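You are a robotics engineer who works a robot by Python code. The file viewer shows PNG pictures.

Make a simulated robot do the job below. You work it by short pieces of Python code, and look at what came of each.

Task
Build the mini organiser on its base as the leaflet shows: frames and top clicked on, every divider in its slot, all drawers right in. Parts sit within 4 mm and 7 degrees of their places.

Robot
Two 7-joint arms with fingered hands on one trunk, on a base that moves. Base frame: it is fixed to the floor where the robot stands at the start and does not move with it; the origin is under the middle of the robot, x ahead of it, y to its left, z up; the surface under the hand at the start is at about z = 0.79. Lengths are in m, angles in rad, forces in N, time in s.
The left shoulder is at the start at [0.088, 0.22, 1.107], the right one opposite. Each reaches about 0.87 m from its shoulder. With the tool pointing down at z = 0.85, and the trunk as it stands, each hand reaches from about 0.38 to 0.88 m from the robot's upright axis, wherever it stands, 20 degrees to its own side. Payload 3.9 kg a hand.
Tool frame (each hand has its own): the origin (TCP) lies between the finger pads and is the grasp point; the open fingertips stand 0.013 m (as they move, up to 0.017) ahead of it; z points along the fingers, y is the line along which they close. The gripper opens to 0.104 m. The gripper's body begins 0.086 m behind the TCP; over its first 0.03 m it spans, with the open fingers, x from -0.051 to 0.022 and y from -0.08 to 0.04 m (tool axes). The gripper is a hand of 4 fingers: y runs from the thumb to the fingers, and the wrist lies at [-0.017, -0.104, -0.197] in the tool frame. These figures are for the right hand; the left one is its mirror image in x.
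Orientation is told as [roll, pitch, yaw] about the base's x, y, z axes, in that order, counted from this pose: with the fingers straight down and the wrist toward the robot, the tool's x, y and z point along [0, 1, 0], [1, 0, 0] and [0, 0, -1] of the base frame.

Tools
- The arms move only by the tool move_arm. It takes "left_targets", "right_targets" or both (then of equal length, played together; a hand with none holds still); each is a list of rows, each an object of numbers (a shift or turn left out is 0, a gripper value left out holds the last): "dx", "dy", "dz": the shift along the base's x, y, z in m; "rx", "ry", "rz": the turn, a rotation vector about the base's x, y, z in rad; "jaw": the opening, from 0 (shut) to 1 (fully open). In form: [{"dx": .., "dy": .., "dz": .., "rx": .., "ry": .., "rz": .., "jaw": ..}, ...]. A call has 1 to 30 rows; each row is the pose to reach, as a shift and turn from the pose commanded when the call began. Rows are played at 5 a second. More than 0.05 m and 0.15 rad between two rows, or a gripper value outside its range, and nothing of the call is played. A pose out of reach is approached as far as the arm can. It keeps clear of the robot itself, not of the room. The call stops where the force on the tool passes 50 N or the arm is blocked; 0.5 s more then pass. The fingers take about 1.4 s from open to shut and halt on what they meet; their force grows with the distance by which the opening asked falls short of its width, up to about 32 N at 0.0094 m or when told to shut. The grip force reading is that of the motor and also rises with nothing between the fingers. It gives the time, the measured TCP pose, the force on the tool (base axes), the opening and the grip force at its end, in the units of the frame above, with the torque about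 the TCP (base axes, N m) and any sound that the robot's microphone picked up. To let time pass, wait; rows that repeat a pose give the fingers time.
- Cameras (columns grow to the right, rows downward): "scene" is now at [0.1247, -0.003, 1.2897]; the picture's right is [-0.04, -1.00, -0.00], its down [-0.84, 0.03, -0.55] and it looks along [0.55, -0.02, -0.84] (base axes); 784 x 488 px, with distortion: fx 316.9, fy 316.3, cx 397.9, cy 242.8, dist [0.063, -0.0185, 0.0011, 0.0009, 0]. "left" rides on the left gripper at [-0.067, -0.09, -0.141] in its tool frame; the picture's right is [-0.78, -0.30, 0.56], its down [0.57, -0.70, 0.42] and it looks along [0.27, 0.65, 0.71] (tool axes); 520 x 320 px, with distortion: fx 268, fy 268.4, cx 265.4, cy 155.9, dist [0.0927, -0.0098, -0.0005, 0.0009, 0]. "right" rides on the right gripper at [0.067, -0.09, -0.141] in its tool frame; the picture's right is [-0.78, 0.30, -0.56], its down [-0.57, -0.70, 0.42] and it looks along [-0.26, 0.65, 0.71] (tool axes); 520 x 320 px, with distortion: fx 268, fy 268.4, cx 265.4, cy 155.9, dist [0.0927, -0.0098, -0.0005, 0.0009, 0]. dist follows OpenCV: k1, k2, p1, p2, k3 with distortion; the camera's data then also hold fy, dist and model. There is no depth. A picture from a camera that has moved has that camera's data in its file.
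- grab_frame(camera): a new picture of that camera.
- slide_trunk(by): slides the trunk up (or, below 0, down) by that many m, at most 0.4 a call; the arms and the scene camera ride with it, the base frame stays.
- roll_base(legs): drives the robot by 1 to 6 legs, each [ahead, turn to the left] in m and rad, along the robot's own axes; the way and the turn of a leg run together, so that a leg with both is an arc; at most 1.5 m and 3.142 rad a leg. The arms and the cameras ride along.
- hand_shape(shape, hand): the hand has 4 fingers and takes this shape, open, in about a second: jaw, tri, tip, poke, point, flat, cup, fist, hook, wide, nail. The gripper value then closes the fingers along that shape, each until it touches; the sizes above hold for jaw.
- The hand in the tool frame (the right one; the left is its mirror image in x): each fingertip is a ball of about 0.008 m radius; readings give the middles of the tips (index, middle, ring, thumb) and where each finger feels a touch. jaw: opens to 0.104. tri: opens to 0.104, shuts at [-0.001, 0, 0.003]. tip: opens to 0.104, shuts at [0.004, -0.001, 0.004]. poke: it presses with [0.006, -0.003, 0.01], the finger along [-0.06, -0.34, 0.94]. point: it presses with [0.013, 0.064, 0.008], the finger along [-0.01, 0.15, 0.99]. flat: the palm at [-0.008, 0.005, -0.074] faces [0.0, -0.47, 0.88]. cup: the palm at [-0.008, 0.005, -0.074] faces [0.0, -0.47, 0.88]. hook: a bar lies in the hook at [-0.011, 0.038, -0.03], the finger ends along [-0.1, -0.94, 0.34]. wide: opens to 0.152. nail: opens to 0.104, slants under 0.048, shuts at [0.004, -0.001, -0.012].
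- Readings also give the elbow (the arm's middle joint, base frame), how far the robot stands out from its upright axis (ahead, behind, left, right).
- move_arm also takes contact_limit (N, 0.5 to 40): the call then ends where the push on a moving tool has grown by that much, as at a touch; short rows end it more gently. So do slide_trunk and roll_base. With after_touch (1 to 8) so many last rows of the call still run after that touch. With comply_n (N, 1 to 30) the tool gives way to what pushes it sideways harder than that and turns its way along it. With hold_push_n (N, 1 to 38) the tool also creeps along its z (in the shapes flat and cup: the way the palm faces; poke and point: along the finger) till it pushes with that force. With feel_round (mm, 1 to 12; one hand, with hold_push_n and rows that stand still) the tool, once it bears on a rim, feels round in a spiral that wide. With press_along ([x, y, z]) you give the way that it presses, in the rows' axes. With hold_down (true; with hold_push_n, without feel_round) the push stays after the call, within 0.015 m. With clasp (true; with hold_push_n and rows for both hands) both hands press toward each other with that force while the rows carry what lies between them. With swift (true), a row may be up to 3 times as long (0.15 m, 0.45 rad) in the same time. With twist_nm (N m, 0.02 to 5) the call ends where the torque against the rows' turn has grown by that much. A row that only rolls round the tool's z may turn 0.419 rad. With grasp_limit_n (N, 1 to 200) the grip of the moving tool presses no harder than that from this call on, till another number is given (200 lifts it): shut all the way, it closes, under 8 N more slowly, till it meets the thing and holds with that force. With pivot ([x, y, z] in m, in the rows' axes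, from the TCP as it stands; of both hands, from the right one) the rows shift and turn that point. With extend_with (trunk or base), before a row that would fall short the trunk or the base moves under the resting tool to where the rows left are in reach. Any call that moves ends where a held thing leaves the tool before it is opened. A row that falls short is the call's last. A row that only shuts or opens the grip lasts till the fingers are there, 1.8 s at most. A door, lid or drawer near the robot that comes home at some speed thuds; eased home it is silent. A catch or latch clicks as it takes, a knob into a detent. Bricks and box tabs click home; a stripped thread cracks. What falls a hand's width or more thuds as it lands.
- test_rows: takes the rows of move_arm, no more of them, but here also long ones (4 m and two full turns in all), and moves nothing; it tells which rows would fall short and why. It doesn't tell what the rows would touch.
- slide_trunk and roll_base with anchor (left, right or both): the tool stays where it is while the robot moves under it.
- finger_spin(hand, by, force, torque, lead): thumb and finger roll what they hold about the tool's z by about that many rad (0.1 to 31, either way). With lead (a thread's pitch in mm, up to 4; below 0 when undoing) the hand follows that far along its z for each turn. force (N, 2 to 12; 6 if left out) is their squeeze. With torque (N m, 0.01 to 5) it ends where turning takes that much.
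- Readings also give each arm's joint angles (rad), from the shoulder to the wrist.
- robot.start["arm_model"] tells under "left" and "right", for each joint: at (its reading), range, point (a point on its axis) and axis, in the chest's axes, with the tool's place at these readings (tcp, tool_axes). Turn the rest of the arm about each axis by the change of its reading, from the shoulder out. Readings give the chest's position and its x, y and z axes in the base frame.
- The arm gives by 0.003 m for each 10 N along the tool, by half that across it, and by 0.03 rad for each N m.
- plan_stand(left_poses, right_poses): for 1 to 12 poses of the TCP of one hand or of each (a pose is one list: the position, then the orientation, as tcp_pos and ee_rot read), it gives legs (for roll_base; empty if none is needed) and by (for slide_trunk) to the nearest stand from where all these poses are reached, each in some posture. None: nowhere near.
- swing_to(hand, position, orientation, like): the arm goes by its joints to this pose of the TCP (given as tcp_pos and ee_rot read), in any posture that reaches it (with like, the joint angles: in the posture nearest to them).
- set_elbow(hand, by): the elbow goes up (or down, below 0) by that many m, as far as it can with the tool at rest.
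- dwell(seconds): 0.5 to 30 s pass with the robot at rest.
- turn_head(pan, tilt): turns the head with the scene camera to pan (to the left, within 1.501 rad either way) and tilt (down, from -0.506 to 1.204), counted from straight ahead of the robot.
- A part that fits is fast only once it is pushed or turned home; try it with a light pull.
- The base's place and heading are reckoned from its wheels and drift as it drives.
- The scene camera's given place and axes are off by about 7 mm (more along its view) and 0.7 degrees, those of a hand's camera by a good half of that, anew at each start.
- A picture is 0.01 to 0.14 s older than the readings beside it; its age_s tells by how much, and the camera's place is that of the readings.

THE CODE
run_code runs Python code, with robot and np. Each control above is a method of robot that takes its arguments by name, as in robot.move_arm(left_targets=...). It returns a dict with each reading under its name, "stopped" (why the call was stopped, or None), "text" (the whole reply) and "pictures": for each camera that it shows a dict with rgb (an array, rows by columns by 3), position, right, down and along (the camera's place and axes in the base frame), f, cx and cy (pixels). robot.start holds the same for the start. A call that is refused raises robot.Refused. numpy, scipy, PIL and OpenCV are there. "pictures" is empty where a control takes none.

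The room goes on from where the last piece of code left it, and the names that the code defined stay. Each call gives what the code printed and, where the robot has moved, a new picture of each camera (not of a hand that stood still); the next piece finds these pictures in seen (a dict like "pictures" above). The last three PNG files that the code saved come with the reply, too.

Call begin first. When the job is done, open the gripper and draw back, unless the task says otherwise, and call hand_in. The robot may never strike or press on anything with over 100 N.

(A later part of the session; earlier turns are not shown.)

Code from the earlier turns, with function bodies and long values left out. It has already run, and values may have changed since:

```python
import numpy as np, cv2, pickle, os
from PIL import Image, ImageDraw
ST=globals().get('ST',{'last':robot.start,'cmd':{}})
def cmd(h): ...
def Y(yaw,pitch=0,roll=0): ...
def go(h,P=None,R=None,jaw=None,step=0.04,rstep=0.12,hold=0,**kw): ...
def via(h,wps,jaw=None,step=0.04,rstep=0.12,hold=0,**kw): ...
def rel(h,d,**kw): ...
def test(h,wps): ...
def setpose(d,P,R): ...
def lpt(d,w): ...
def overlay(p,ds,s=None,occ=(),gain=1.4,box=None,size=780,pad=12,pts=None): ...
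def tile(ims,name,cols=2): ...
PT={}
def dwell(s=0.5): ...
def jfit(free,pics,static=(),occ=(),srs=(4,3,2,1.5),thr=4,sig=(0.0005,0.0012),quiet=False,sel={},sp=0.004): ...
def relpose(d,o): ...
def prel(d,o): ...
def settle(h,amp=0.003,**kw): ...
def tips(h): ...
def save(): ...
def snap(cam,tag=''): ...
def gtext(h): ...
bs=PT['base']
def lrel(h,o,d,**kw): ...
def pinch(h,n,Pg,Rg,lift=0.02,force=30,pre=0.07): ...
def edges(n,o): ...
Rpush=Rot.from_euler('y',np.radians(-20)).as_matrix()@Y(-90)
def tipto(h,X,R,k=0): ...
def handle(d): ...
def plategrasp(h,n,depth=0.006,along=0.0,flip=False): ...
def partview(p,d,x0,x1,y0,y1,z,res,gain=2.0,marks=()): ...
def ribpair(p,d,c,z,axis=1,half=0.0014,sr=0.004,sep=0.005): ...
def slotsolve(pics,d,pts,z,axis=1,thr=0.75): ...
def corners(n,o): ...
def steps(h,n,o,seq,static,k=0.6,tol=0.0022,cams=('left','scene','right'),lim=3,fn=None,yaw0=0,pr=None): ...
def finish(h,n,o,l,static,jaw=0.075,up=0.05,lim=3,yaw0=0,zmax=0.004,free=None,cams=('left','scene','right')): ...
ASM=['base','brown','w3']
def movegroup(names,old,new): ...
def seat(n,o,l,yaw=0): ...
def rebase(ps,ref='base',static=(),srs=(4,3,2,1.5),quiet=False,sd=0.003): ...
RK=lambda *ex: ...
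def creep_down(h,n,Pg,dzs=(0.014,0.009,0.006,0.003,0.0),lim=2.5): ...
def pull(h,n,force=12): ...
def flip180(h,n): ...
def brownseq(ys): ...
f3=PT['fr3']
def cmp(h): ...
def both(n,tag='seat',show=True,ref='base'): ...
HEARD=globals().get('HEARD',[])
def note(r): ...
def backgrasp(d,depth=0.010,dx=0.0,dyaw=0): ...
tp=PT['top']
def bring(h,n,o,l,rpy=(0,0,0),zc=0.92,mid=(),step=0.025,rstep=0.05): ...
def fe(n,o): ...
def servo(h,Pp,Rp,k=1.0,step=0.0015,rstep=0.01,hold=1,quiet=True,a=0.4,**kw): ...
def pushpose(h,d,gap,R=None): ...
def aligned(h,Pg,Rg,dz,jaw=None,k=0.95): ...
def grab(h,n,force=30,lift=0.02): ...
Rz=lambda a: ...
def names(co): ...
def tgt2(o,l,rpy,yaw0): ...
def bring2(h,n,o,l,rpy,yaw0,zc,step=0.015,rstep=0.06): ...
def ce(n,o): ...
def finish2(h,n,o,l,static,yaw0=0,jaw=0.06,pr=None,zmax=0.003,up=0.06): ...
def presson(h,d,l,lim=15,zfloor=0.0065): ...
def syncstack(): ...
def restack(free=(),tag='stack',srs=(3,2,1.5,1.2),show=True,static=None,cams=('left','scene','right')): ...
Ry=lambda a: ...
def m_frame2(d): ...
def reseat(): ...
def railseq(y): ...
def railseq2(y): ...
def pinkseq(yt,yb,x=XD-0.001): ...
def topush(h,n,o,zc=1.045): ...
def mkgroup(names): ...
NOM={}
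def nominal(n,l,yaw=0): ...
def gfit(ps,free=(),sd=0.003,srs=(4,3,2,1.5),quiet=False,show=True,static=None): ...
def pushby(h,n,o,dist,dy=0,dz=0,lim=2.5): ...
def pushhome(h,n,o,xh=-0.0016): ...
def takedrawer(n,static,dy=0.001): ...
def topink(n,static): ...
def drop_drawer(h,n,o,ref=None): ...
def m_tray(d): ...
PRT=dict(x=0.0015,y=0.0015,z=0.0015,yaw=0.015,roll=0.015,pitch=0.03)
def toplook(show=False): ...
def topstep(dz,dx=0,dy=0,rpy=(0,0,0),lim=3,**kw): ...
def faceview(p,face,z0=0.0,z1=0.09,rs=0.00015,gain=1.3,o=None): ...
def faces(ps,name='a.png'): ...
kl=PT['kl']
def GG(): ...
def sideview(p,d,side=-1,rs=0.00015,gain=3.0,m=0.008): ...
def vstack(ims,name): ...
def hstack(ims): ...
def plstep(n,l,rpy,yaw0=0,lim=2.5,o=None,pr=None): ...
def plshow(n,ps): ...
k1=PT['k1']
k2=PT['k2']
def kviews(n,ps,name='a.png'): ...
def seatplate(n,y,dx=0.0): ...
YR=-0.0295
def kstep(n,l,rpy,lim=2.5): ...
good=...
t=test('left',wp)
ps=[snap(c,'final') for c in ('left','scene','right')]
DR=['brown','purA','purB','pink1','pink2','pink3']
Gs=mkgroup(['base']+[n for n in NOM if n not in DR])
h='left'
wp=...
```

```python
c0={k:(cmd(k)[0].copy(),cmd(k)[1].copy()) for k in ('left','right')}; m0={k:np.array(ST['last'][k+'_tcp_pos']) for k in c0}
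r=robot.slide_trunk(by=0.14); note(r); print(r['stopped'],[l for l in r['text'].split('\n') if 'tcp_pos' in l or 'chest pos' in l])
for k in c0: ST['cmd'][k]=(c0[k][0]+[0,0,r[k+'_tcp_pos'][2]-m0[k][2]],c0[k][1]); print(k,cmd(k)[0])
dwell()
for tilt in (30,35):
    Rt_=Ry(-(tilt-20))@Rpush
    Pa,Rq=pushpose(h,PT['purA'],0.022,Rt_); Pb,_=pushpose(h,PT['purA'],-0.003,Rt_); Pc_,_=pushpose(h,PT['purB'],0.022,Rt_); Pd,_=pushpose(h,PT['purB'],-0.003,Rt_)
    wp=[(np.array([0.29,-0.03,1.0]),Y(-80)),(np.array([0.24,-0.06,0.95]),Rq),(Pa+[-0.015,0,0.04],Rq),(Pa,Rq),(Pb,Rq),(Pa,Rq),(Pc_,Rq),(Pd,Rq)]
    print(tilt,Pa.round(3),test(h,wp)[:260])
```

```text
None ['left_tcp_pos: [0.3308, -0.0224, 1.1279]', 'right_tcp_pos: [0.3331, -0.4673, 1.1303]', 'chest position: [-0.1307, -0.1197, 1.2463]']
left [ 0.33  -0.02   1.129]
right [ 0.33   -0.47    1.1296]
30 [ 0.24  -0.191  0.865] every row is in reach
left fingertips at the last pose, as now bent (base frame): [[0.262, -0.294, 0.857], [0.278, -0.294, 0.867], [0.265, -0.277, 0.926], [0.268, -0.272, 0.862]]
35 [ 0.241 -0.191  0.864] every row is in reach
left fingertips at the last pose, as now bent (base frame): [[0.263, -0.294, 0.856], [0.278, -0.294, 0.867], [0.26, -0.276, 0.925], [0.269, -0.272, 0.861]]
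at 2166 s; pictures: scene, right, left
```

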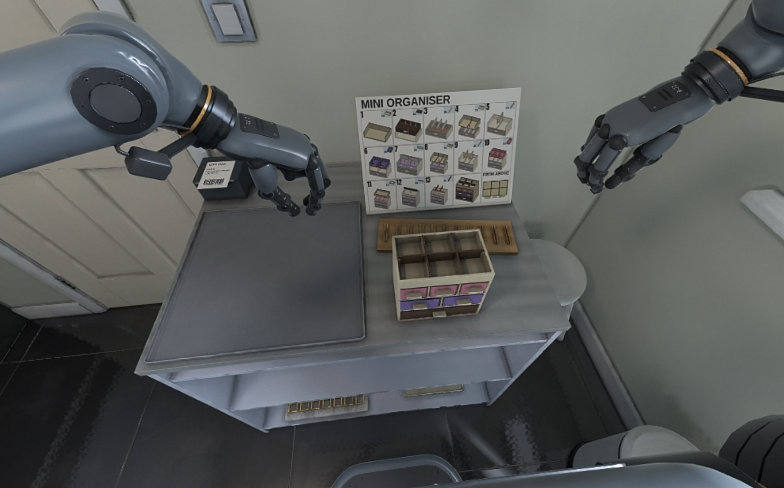

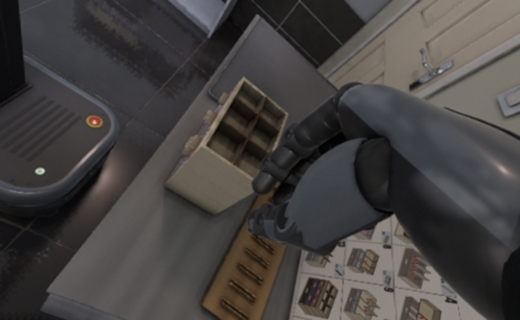

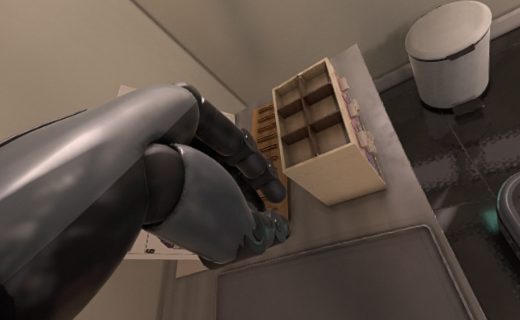

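```python
go('right',np.array([0.33,-0.48,1.01]),Y(88),step=0.015,quiet=True); settle('right',0.002)
rel(h,(0,0,0),jaw=0,grasp_limit_n=12,hold=3,quiet=True)
RT=Ry(-13)@Rpush
Pa,Rq=pushpose(h,PT['purA'],0.022,RT); Pb,_=pushpose(h,PT['purA'],-0.003,RT)
wp=[(np.array([0.29,-0.03,1.0]),Y(-80)),(np.array([0.24,-0.06,0.95]),Rq),(Pa+[-0.015,0,0.04],Rq)]
t=test(h,wp+[(Pa,Rq),(Pb,Rq)]); print(t[:200])
if t.startswith('every'):
    via(h,wp[:2],step=0.015,rstep=0.06,quiet=True); r=go(h,*wp[2],step=0.008,contact_limit=3,quiet=True)
    if not r['stopped']: r=go(h,Pa,Rq,step=0.005,contact_limit=3,hold=1,quiet=True); settle(h,0.002); dwell()
    ps=[snap(c,'pushA') for c in ('left','scene','right')]
    NOMs={n:NOM.pop(n) for n in DR}; NOMs
    for n in DR: NOM[n]=(relpose(PT[n],bs)[0],0)
    gfit(ps,sd=0.001,show=False,static=[])
    print('mid tip rel handle',((tips(h)[1]-handle(PT['purA']))*1000).round(1)); print((lpt(bs,tips(h))*1000).round(1))
    G0=GG(); tile([overlay(p,[PT['purA']],occ=[G0],size=520,pts=tips(h),pad=40) for p in ps],'a.png',3)
```

```text
every row is in reach
left fingertips at the last pose, as now bent (base frame): [[0.264, -0.206, 0.855], [0.278, -0.203, 0.866], [0.258, -0.193, 0.93], [0.268, -0.197, 0.86]]
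  G x=350.4(0.4) y=-245.7(0.4) yaw=0.03(0.10) n [504, 1291, 801]
  med 0.32 pic shifts [[0.3, -0.4, -0.2], [-0.2, 0.1, 0.2], [-0.0, 0.4, 0.2]]
mid tip rel handle [-29.7  -1.8   1. ]
[[-110.4   39.9   65.1]
 [ -97.4   43.6   77.2]
 [-118.6   50.7  142.4]
 [-106.8   49.6   71.3]]
at 2190 s; pictures: scene, right, left, a.png
```

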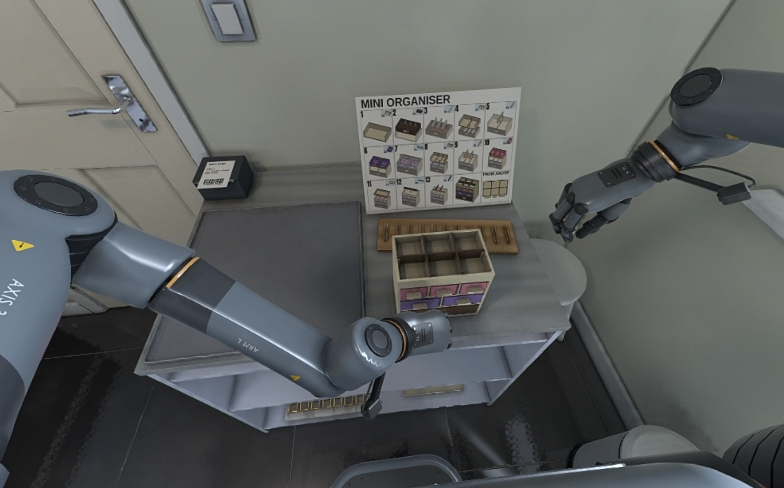

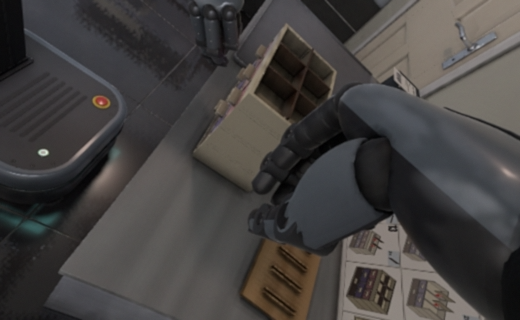

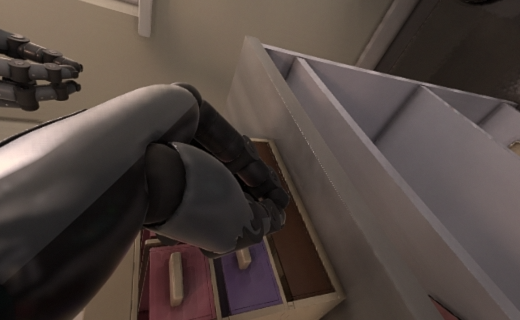

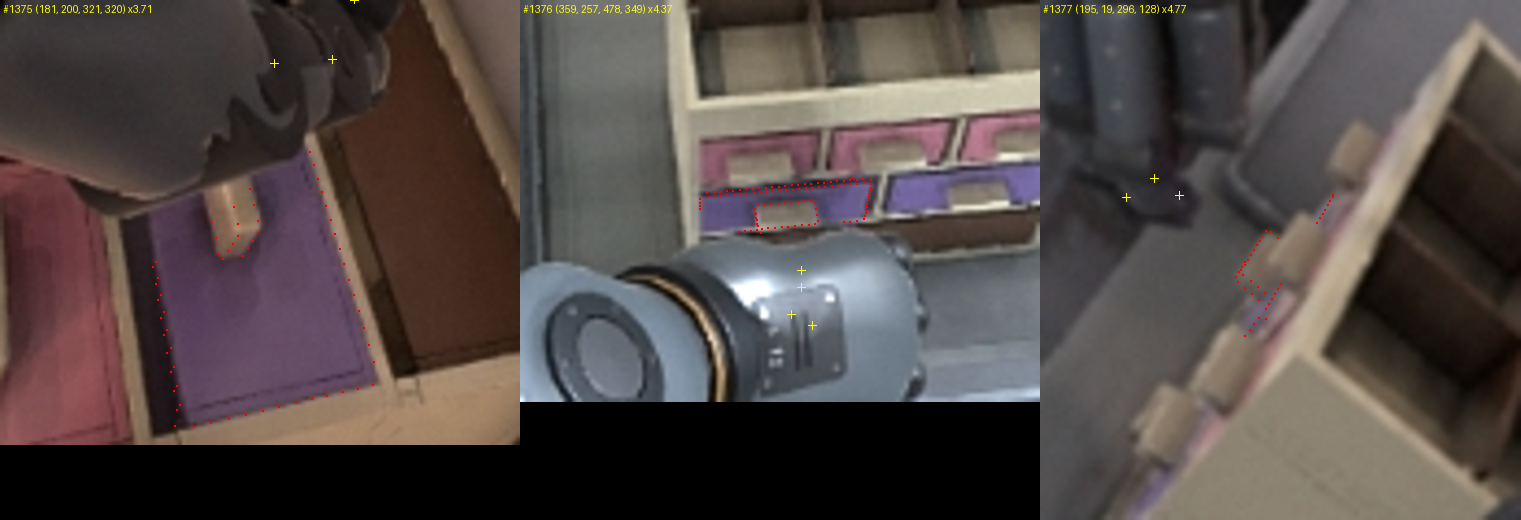

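```python
def drawers(ps,show=None):
    gfit(ps,sd=0.001,show=False,static=[],quiet=True)
    Gs=mkgroup(['base']+[n for n in NOM if n not in DR])
    jfit([(PT[n],dict(x=0.002,y=0.0007,yaw=0.006)) for n in DR],ps,static=[Gs],occ=[Gs]+[PT[n] for n in DR],srs=(3,2,1.5),quiet=True)
    for n in DR: NOM[n]=(relpose(PT[n],bs)[0],0)
    print('  drawers x',{n:round(NOM[n][0][0]*1000,1) for n in DR},'stack',round(bs['x'],4),round(bs['y'],4),round(np.degrees(bs['yaw']),2))
    if show: tile([overlay(p,[PT[show]],occ=[Gs]+[PT[n] for n in DR],size=520,pts=tips(h),pad=30) for p in ps],'a.png',3)
def nudge(n,xt=-0.0728):
    d=PT[n]; e=tips(h)[1]-handle(d)
    r=lrel(h,bs,(-0.011-e[0],-e[1],-e[2]),step=0.003,contact_limit=2,hold=2,quiet=True); dwell()
    for it in range(6):
        tx=lpt(bs,tips(h)[1])[0]; print('tip x',round(tx*1000,1),ST['last'][h+'_ft_force'],[l for l in ST['last']['text'].split('\n') if l.startswith(h+'_touch')])
        if tx>xt-0.0004: break
        r=lrel(h,bs,(min(0.002,xt-tx+0.0002),0,0),step=0.001,contact_limit=2,hold=2,quiet=True); dwell()
        if ST['last'][h+'_mean force'][0]<-1.8: break
    lrel(h,bs,(-0.022,0,0),step=0.004,hold=1,quiet=True); dwell()
    ps=[snap(c,'nudged '+n) for c in ('left','scene','right')]; drawers(ps,n); return ps
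print([k for k in ST['last'].keys() if 'force' in k])
ps=nudge('purA')
```

```text
['left_ft_force', 'left_grip_force', 'right_ft_force', 'right_grip_force', 'left_mean force', 'right_mean force']
tip x -77.9 [0.3, 0.3, 0.2] []
tip x -76.7 [0.3, -0.8, -0.1] []
tip x -74.8 [-0.1, 0.5, 0.1] []
  STOP stopped in row 4 (left hand): the force on the tool changed by as much as was asked; the comman
tip x -73.9 [0.5, -0.4, -0.3] []
  drawers x {'brown': np.float64(-3.0), 'purA': np.float64(-3.7), 'purB': np.float64(-3.1), 'pink1': np.float64(-3.5), 'pink2': np.float64(-2.9), 'pink3': np.float64(-3.4)} stack 0.3507 -0.2457 -0.04
at 2201 s; pictures: scene, left, a.png
```

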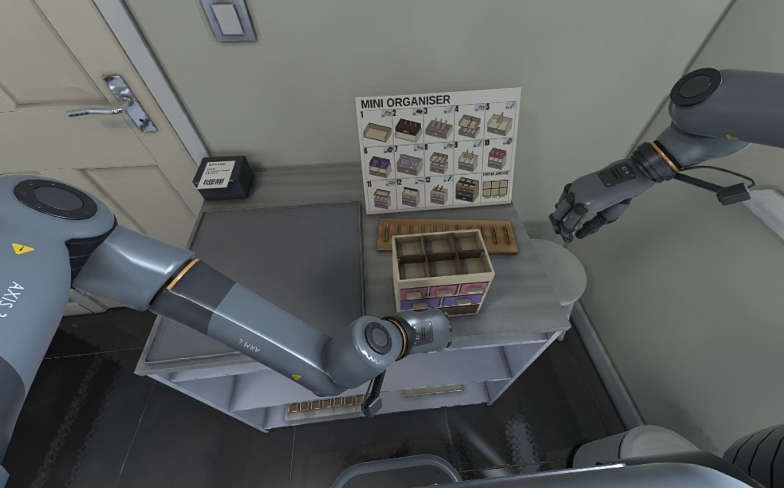

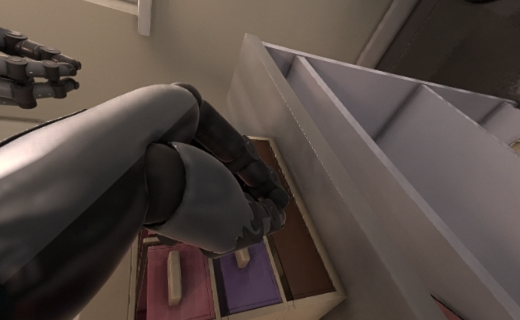

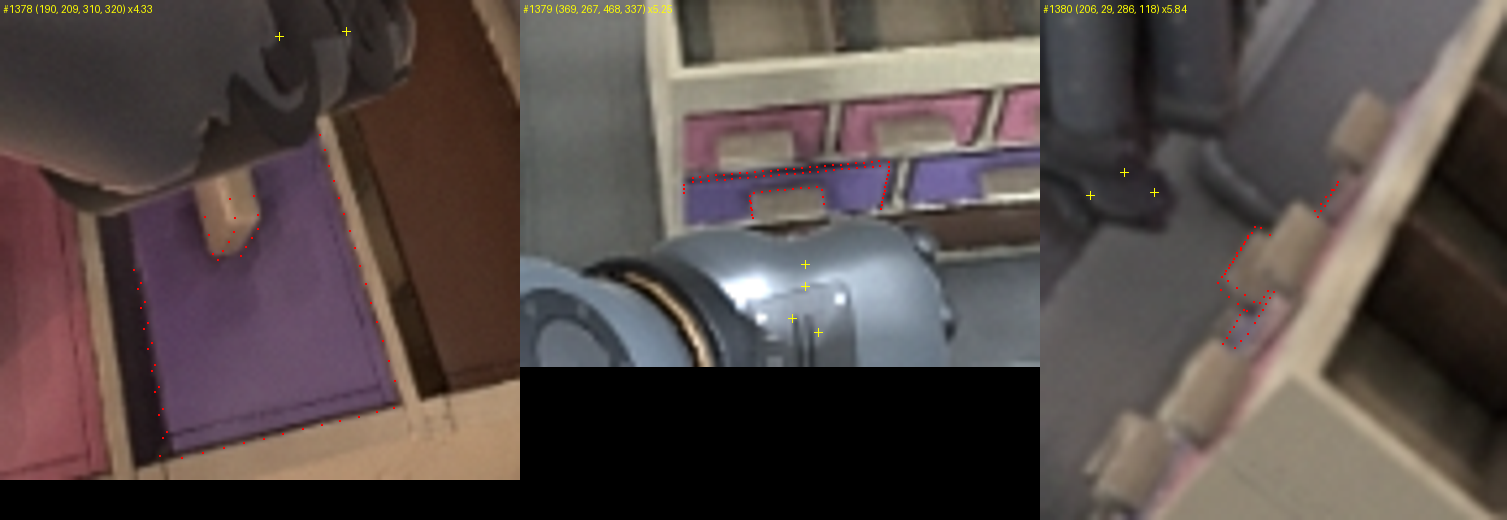

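```python
def nudge(n,xt=-0.0722):
    d=PT[n]; e=tips(h)[1]-handle(d)
    r=lrel(h,bs,(0,-e[1],-e[2]),step=0.008,contact_limit=3,hold=1,quiet=True); dwell(); e=tips(h)[1]-handle(d)
    r=lrel(h,bs,(-0.0105-e[0],-e[1],-e[2]),step=0.003,contact_limit=3,hold=2,quiet=True); dwell()
    for it in range(7):
        tx=lpt(bs,tips(h)[1])[0]; print('tip x',round(tx*1000,1),ST['last'][h+'_mean force'],[l for l in ST['last']['text'].split('\n') if l.startswith(h+'_touch')])
        if tx>xt-0.0003 or ST['last'][h+'_mean force'][0]<-1.8: break
        r=lrel(h,bs,(min(0.0015,xt-tx+0.0002),0,0),step=0.001,contact_limit=3,hold=2,quiet=True); dwell()
    lrel(h,bs,(-0.024,0,0),step=0.004,hold=1,quiet=True); dwell()
    ps=[snap(c,'nudged '+n) for c in ('left','scene','right')]; drawers(ps,n); return ps
ps=nudge('purA')
Pc_,Rq=pushpose(h,PT['purB'],0.022,RT); Pd,_=pushpose(h,PT['purB'],-0.003,RT)
t=test(h,[(Pc_,Rq),(Pd,Rq)]); print(t[:100])
if t.startswith('every'): ps=nudge('purB')
```

```text
tip x -77.5 [-0.29, -0.23, -0.04] []
tip x -76.1 [-0.01, 0.54, -0.29] []
tip x -75.3 [-0.2, -0.04, 0.22] []
tip x -74.2 [-1.68, -0.31, -0.09] []
tip x -74.2 [-0.92, -0.01, -0.15] []
tip x -71.5 [-2.71, 0.06, -0.84] []
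  drawers x {'brown': np.float64(-3.0), 'purA': np.float64(-3.7), 'purB': np.float64(-3.8), 'pink1': np.float64(-3.6), 'pink2': np.float64(-3.0), 'pink3': np.float64(-3.4)} stack 0.3521 -0.2457 -0.67
every row is in reach
left fingertips at the last pose, as now bent (base frame): [[0.266, -0.296, 0
tip x -78.5 [-0.24, -0.37, -0.1] []
tip x -75.7 [0.03, -0.08, 0.16] []
tip x -75.3 [-0.05, 0.08, 0.25] []
tip x -74.0 [-2.18, -0.26, -0.25] []
  drawers x {'brown': np.float64(-3.5), 'purA': np.float64(-3.4), 'purB': np.float64(-3.9), 'pink1': np.float64(-3.2), 'pink2': np.float64(-3.0), 'pink3': np.float64(-3.2)} stack 0.3523 -0.2455 -0.68
at 2228 s; pictures: scene, left, a.png
```

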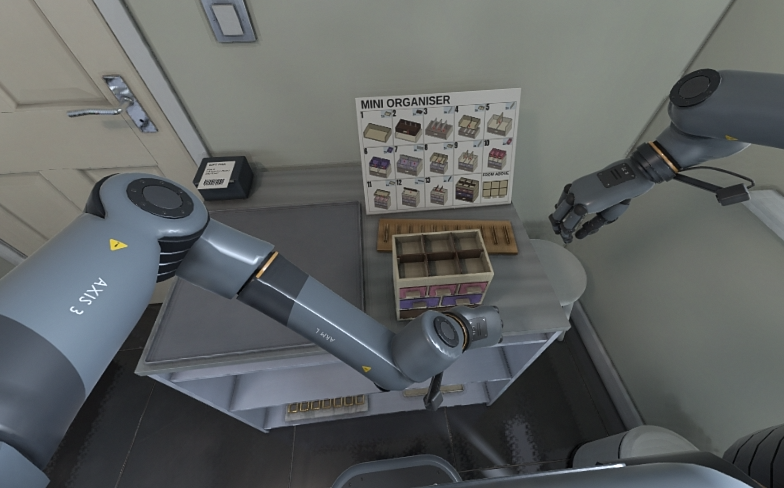

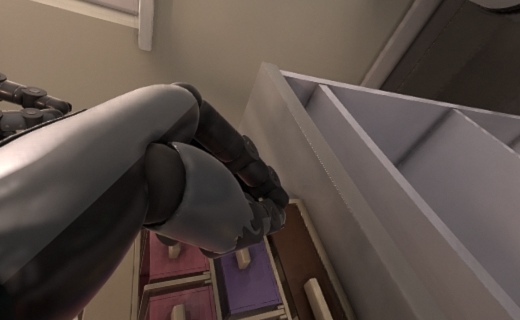

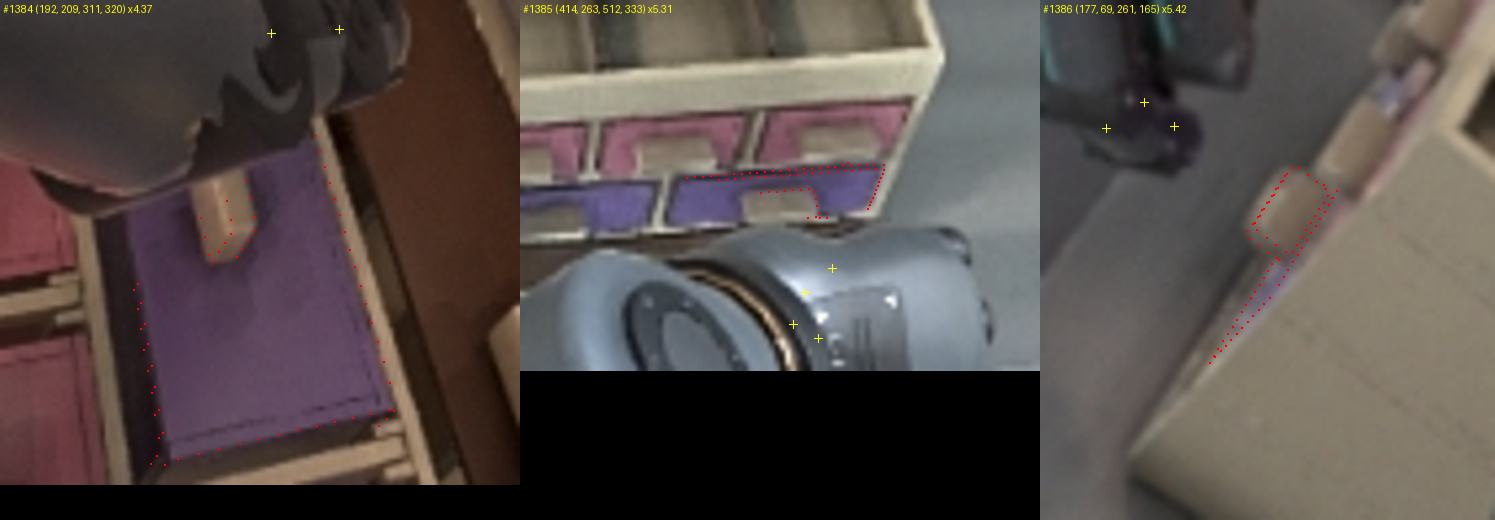

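```python
P_,R_=cmd(h)
wp=[(P_+[-0.012,0,0.02],R_),(np.array([0.225,-0.12,0.93]),R_),(np.array([0.25,-0.03,0.99]),R_),(np.array([0.30,0.06,1.08]),Y(-75))]
t=test(h,wp); print(t[:250])
if t.startswith('every'):
    via(h,wp[:2],step=0.012,rstep=0.06,quiet=True); via(h,wp[2:],step=0.015,rstep=0.06,quiet=True); rel(h,(0,0,0),jaw=1.0,grasp_limit_n=200,hold=3,quiet=True)
wp=[(np.array([0.32,-0.50,1.10]),Y(85))]
t=test('right',wp); print(t[:100])
if t.startswith('every'):
    via('right',wp,step=0.015,rstep=0.06,quiet=True); rel('right',(0,0,0),jaw=1.0,grasp_limit_n=200,hold=3,quiet=True)
dwell(1.0); print(gtext('left')); print(gtext('right'))
ps=[snap(c,'end') for c in ('left','scene','right')]; drawers(ps)
t2=dict(tp); Gs=mkgroup(['base']+[n for n in NOM if n!='top'])
jfit([(t2,PRT)],ps,static=[Gs],occ=[Gs,t2,kl,k1,k2],srs=(3,2,1.5),quiet=True); prel(t2,f3)
G0=GG(); KK=[dict(kl),dict(k1),dict(k2)]
jfit([(d_,dict(x=0.001,y=0.001,z=0.003,yaw=0.02,pitch=0.02)) for d_ in KK],ps,static=[G0],occ=[G0]+KK,srs=(2,1.5),quiet=True)
for d_ in KK: prel(d_,tp)
print(HEARD)
I=Image.fromarray(ps[1]['rgb']).crop((345,80,535,330)).resize((950,1250),Image.LANCZOS); I.save('a.png')
Image.fromarray(robot.start['pictures']['scene']['rgb']).save('b.png')
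```

```text
left hand would fall short: row 3, 4 (row 3: joint 3, 4 at its end (1 is at the shoulder); short by 0.025 m and 0.0 rad; another posture of the arm reaches the last pose; with extend_with the robot looks for a place from which the rows are in reach)

every row is in reach
right fingertips at the last pose, as now bent (base frame): [[0.315, -0.484, 
left_finger_gap: 0.0 | left_grip_force: 12.2 | left_fingertips: [[-0.0068, 0.0057, 0.005], [0.0107, 0.0021, 0.0021], [0.0292, -0.0043, -0.064], [-0.0003, -0.0039, 0.0017]]
right_finger_gap: 0.0935 | right_grip_force: 0.0 | right_fingertips: [[0.0118, 0.0586, 0.0021], [-0.0109, 0.059, 0.0032], [-0.0303, -0.0076, -0.0536], [0.0002, -0.0602, 0.0002]]
  drawers x {'brown': np.float64(-3.6), 'purA': np.float64(-3.4), 'purB': np.float64(-4.0), 'pink1': np.float64(-3.9), 'pink2': np.float64(-3.3), 'pink3': np.float64(-3.3)} stack 0.3524 -0.2457 -0.64
  top in fr3: xyz=[ 0.1 -0.2 46.9] rpy=[ 0.02 -0.1  -0.  ]
  kl in top: xyz=[0.  0.1 7. ] rpy=[ 0.    0.19 89.77]
  k1 in top: xyz=[-0.  29.3  7.2] rpy=[ 0.   -0.04 -0.19]
  k2 in top: xyz=[ -0.1 -29.7   6.9] rpy=[ 0.   -0.05 -0.19]
[(1413.3, 'heard: snap'), (1942.8, 'heard: snap')]
at 2239 s; pictures: scene, right, a.png, b.png
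```

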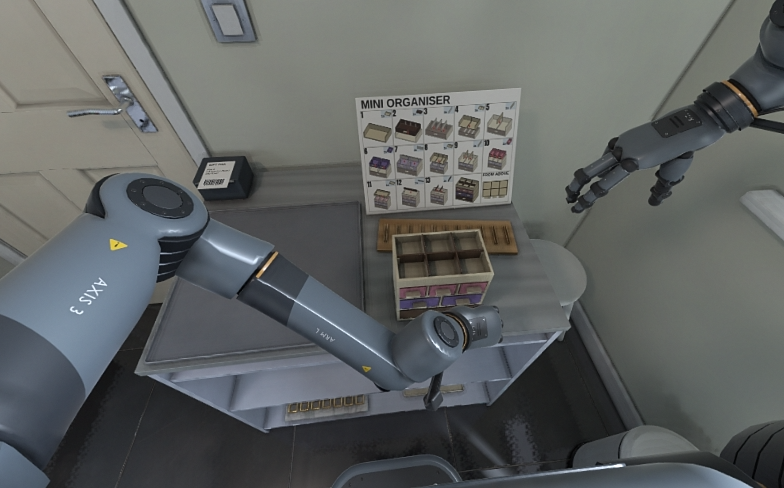

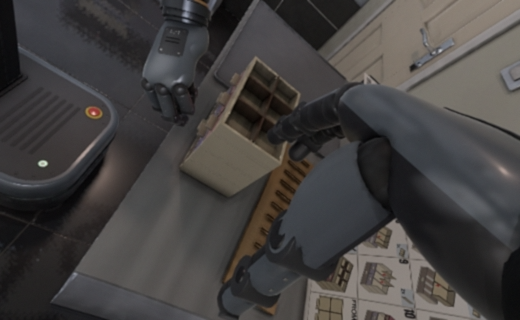

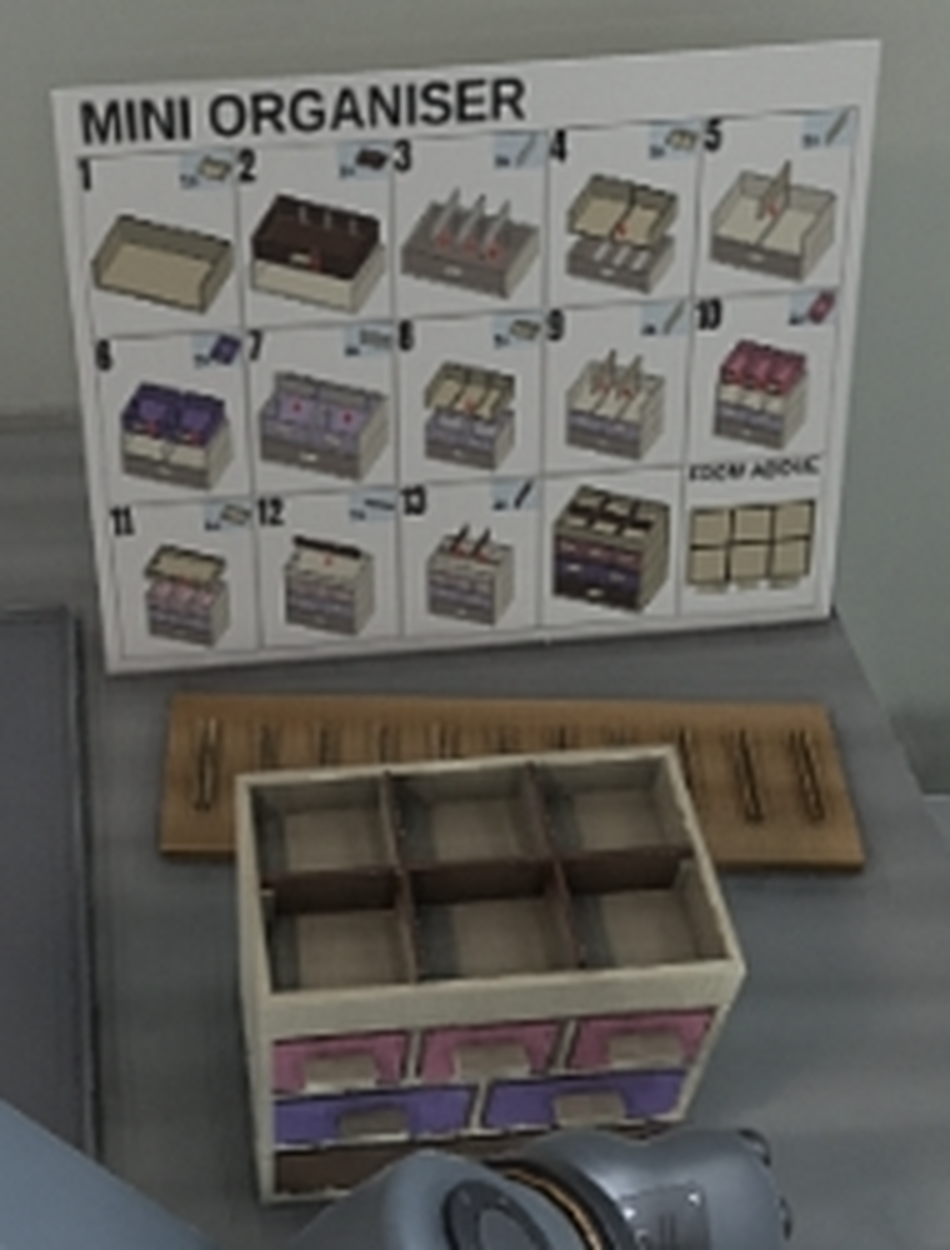

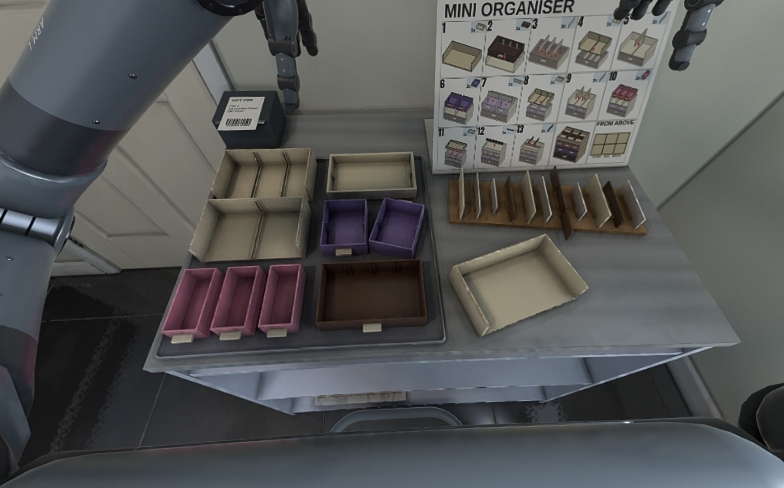

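```python
P_,R_=cmd(h)
wp=[(P_+[-0.010,0,0.015],R_),(np.array([0.228,-0.19,0.89]),R_),(np.array([0.24,-0.06,0.93]),R_),(np.array([0.30,-0.01,0.98]),Y(-80)),(np.array([0.35,0.06,1.06]),Y(-70))]
t=test(h,wp); print(t[:250])
if t.startswith('every'):
    r=via(h,wp[:3],step=0.012,rstep=0.06,quiet=True); r=via(h,wp[3:],step=0.015,rstep=0.06,quiet=True); rel(h,(0,0,0),jaw=1.0,grasp_limit_n=200,hold=3,quiet=True)
    dwell(1.0); print(gtext('left')); print(ST['last']['left_tcp_pos'],ST['last']['right_tcp_pos'])
    ps=[snap(c,'end') for c in ('left','scene','right')]; drawers(ps)
    I=Image.fromarray(ps[1]['rgb']).crop((365,205,535,335)).resize((1190,910),Image.LANCZOS); I.save('a.png')
```

```text
every row is in reach
left fingertips at the last pose, as now bent (base frame): [[0.345, 0.05, 1.056], [0.361, 0.059, 1.058], [0.376, 0.071, 1.124], [0.349, 0.061, 1.058]]
left_finger_gap: 0.1038 | left_grip_force: 0.1 | left_fingertips: [[-0.0113, 0.0592, 0.0028], [0.0111, 0.0589, 0.0044], [0.0295, -0.0066, -0.054], [0.0004, -0.0615, 0.0012]]
[0.3481, 0.0586, 1.0603] [0.3222, -0.4957, 1.0996]
  drawers x {'brown': np.float64(-3.0), 'purA': np.float64(-3.9), 'purB': np.float64(-4.0), 'pink1': np.float64(-3.8), 'pink2': np.float64(-3.2), 'pink3': np.float64(-3.7)} stack 0.3521 -0.2458 -0.58
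at 2256 s; pictures: scene, left, a.png
```

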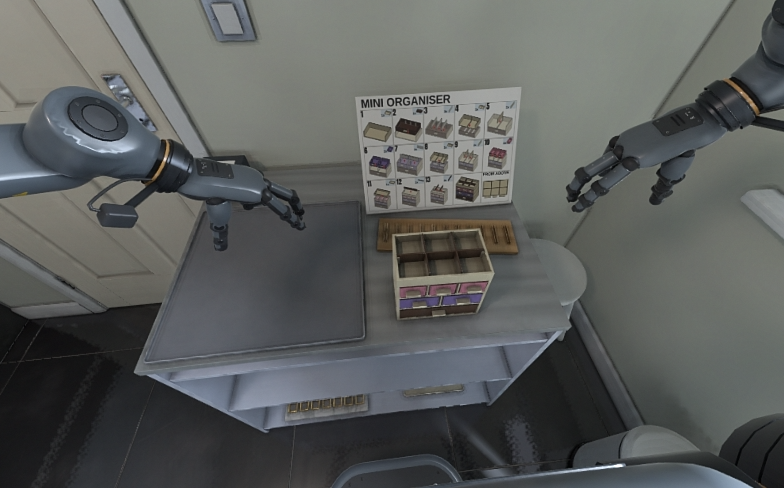

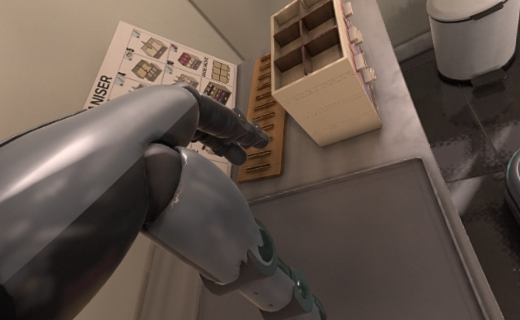

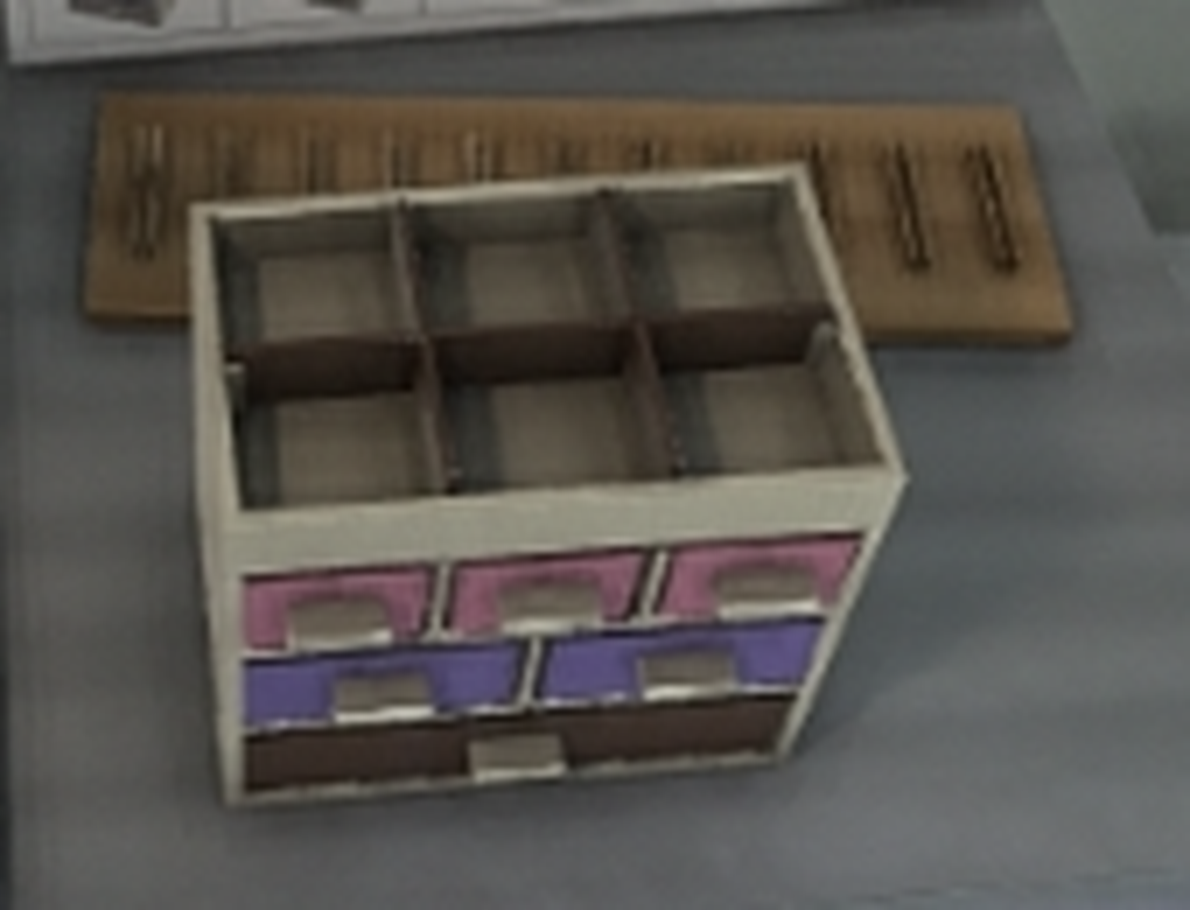

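Request:
hand_in()

```text
Handed in.
```

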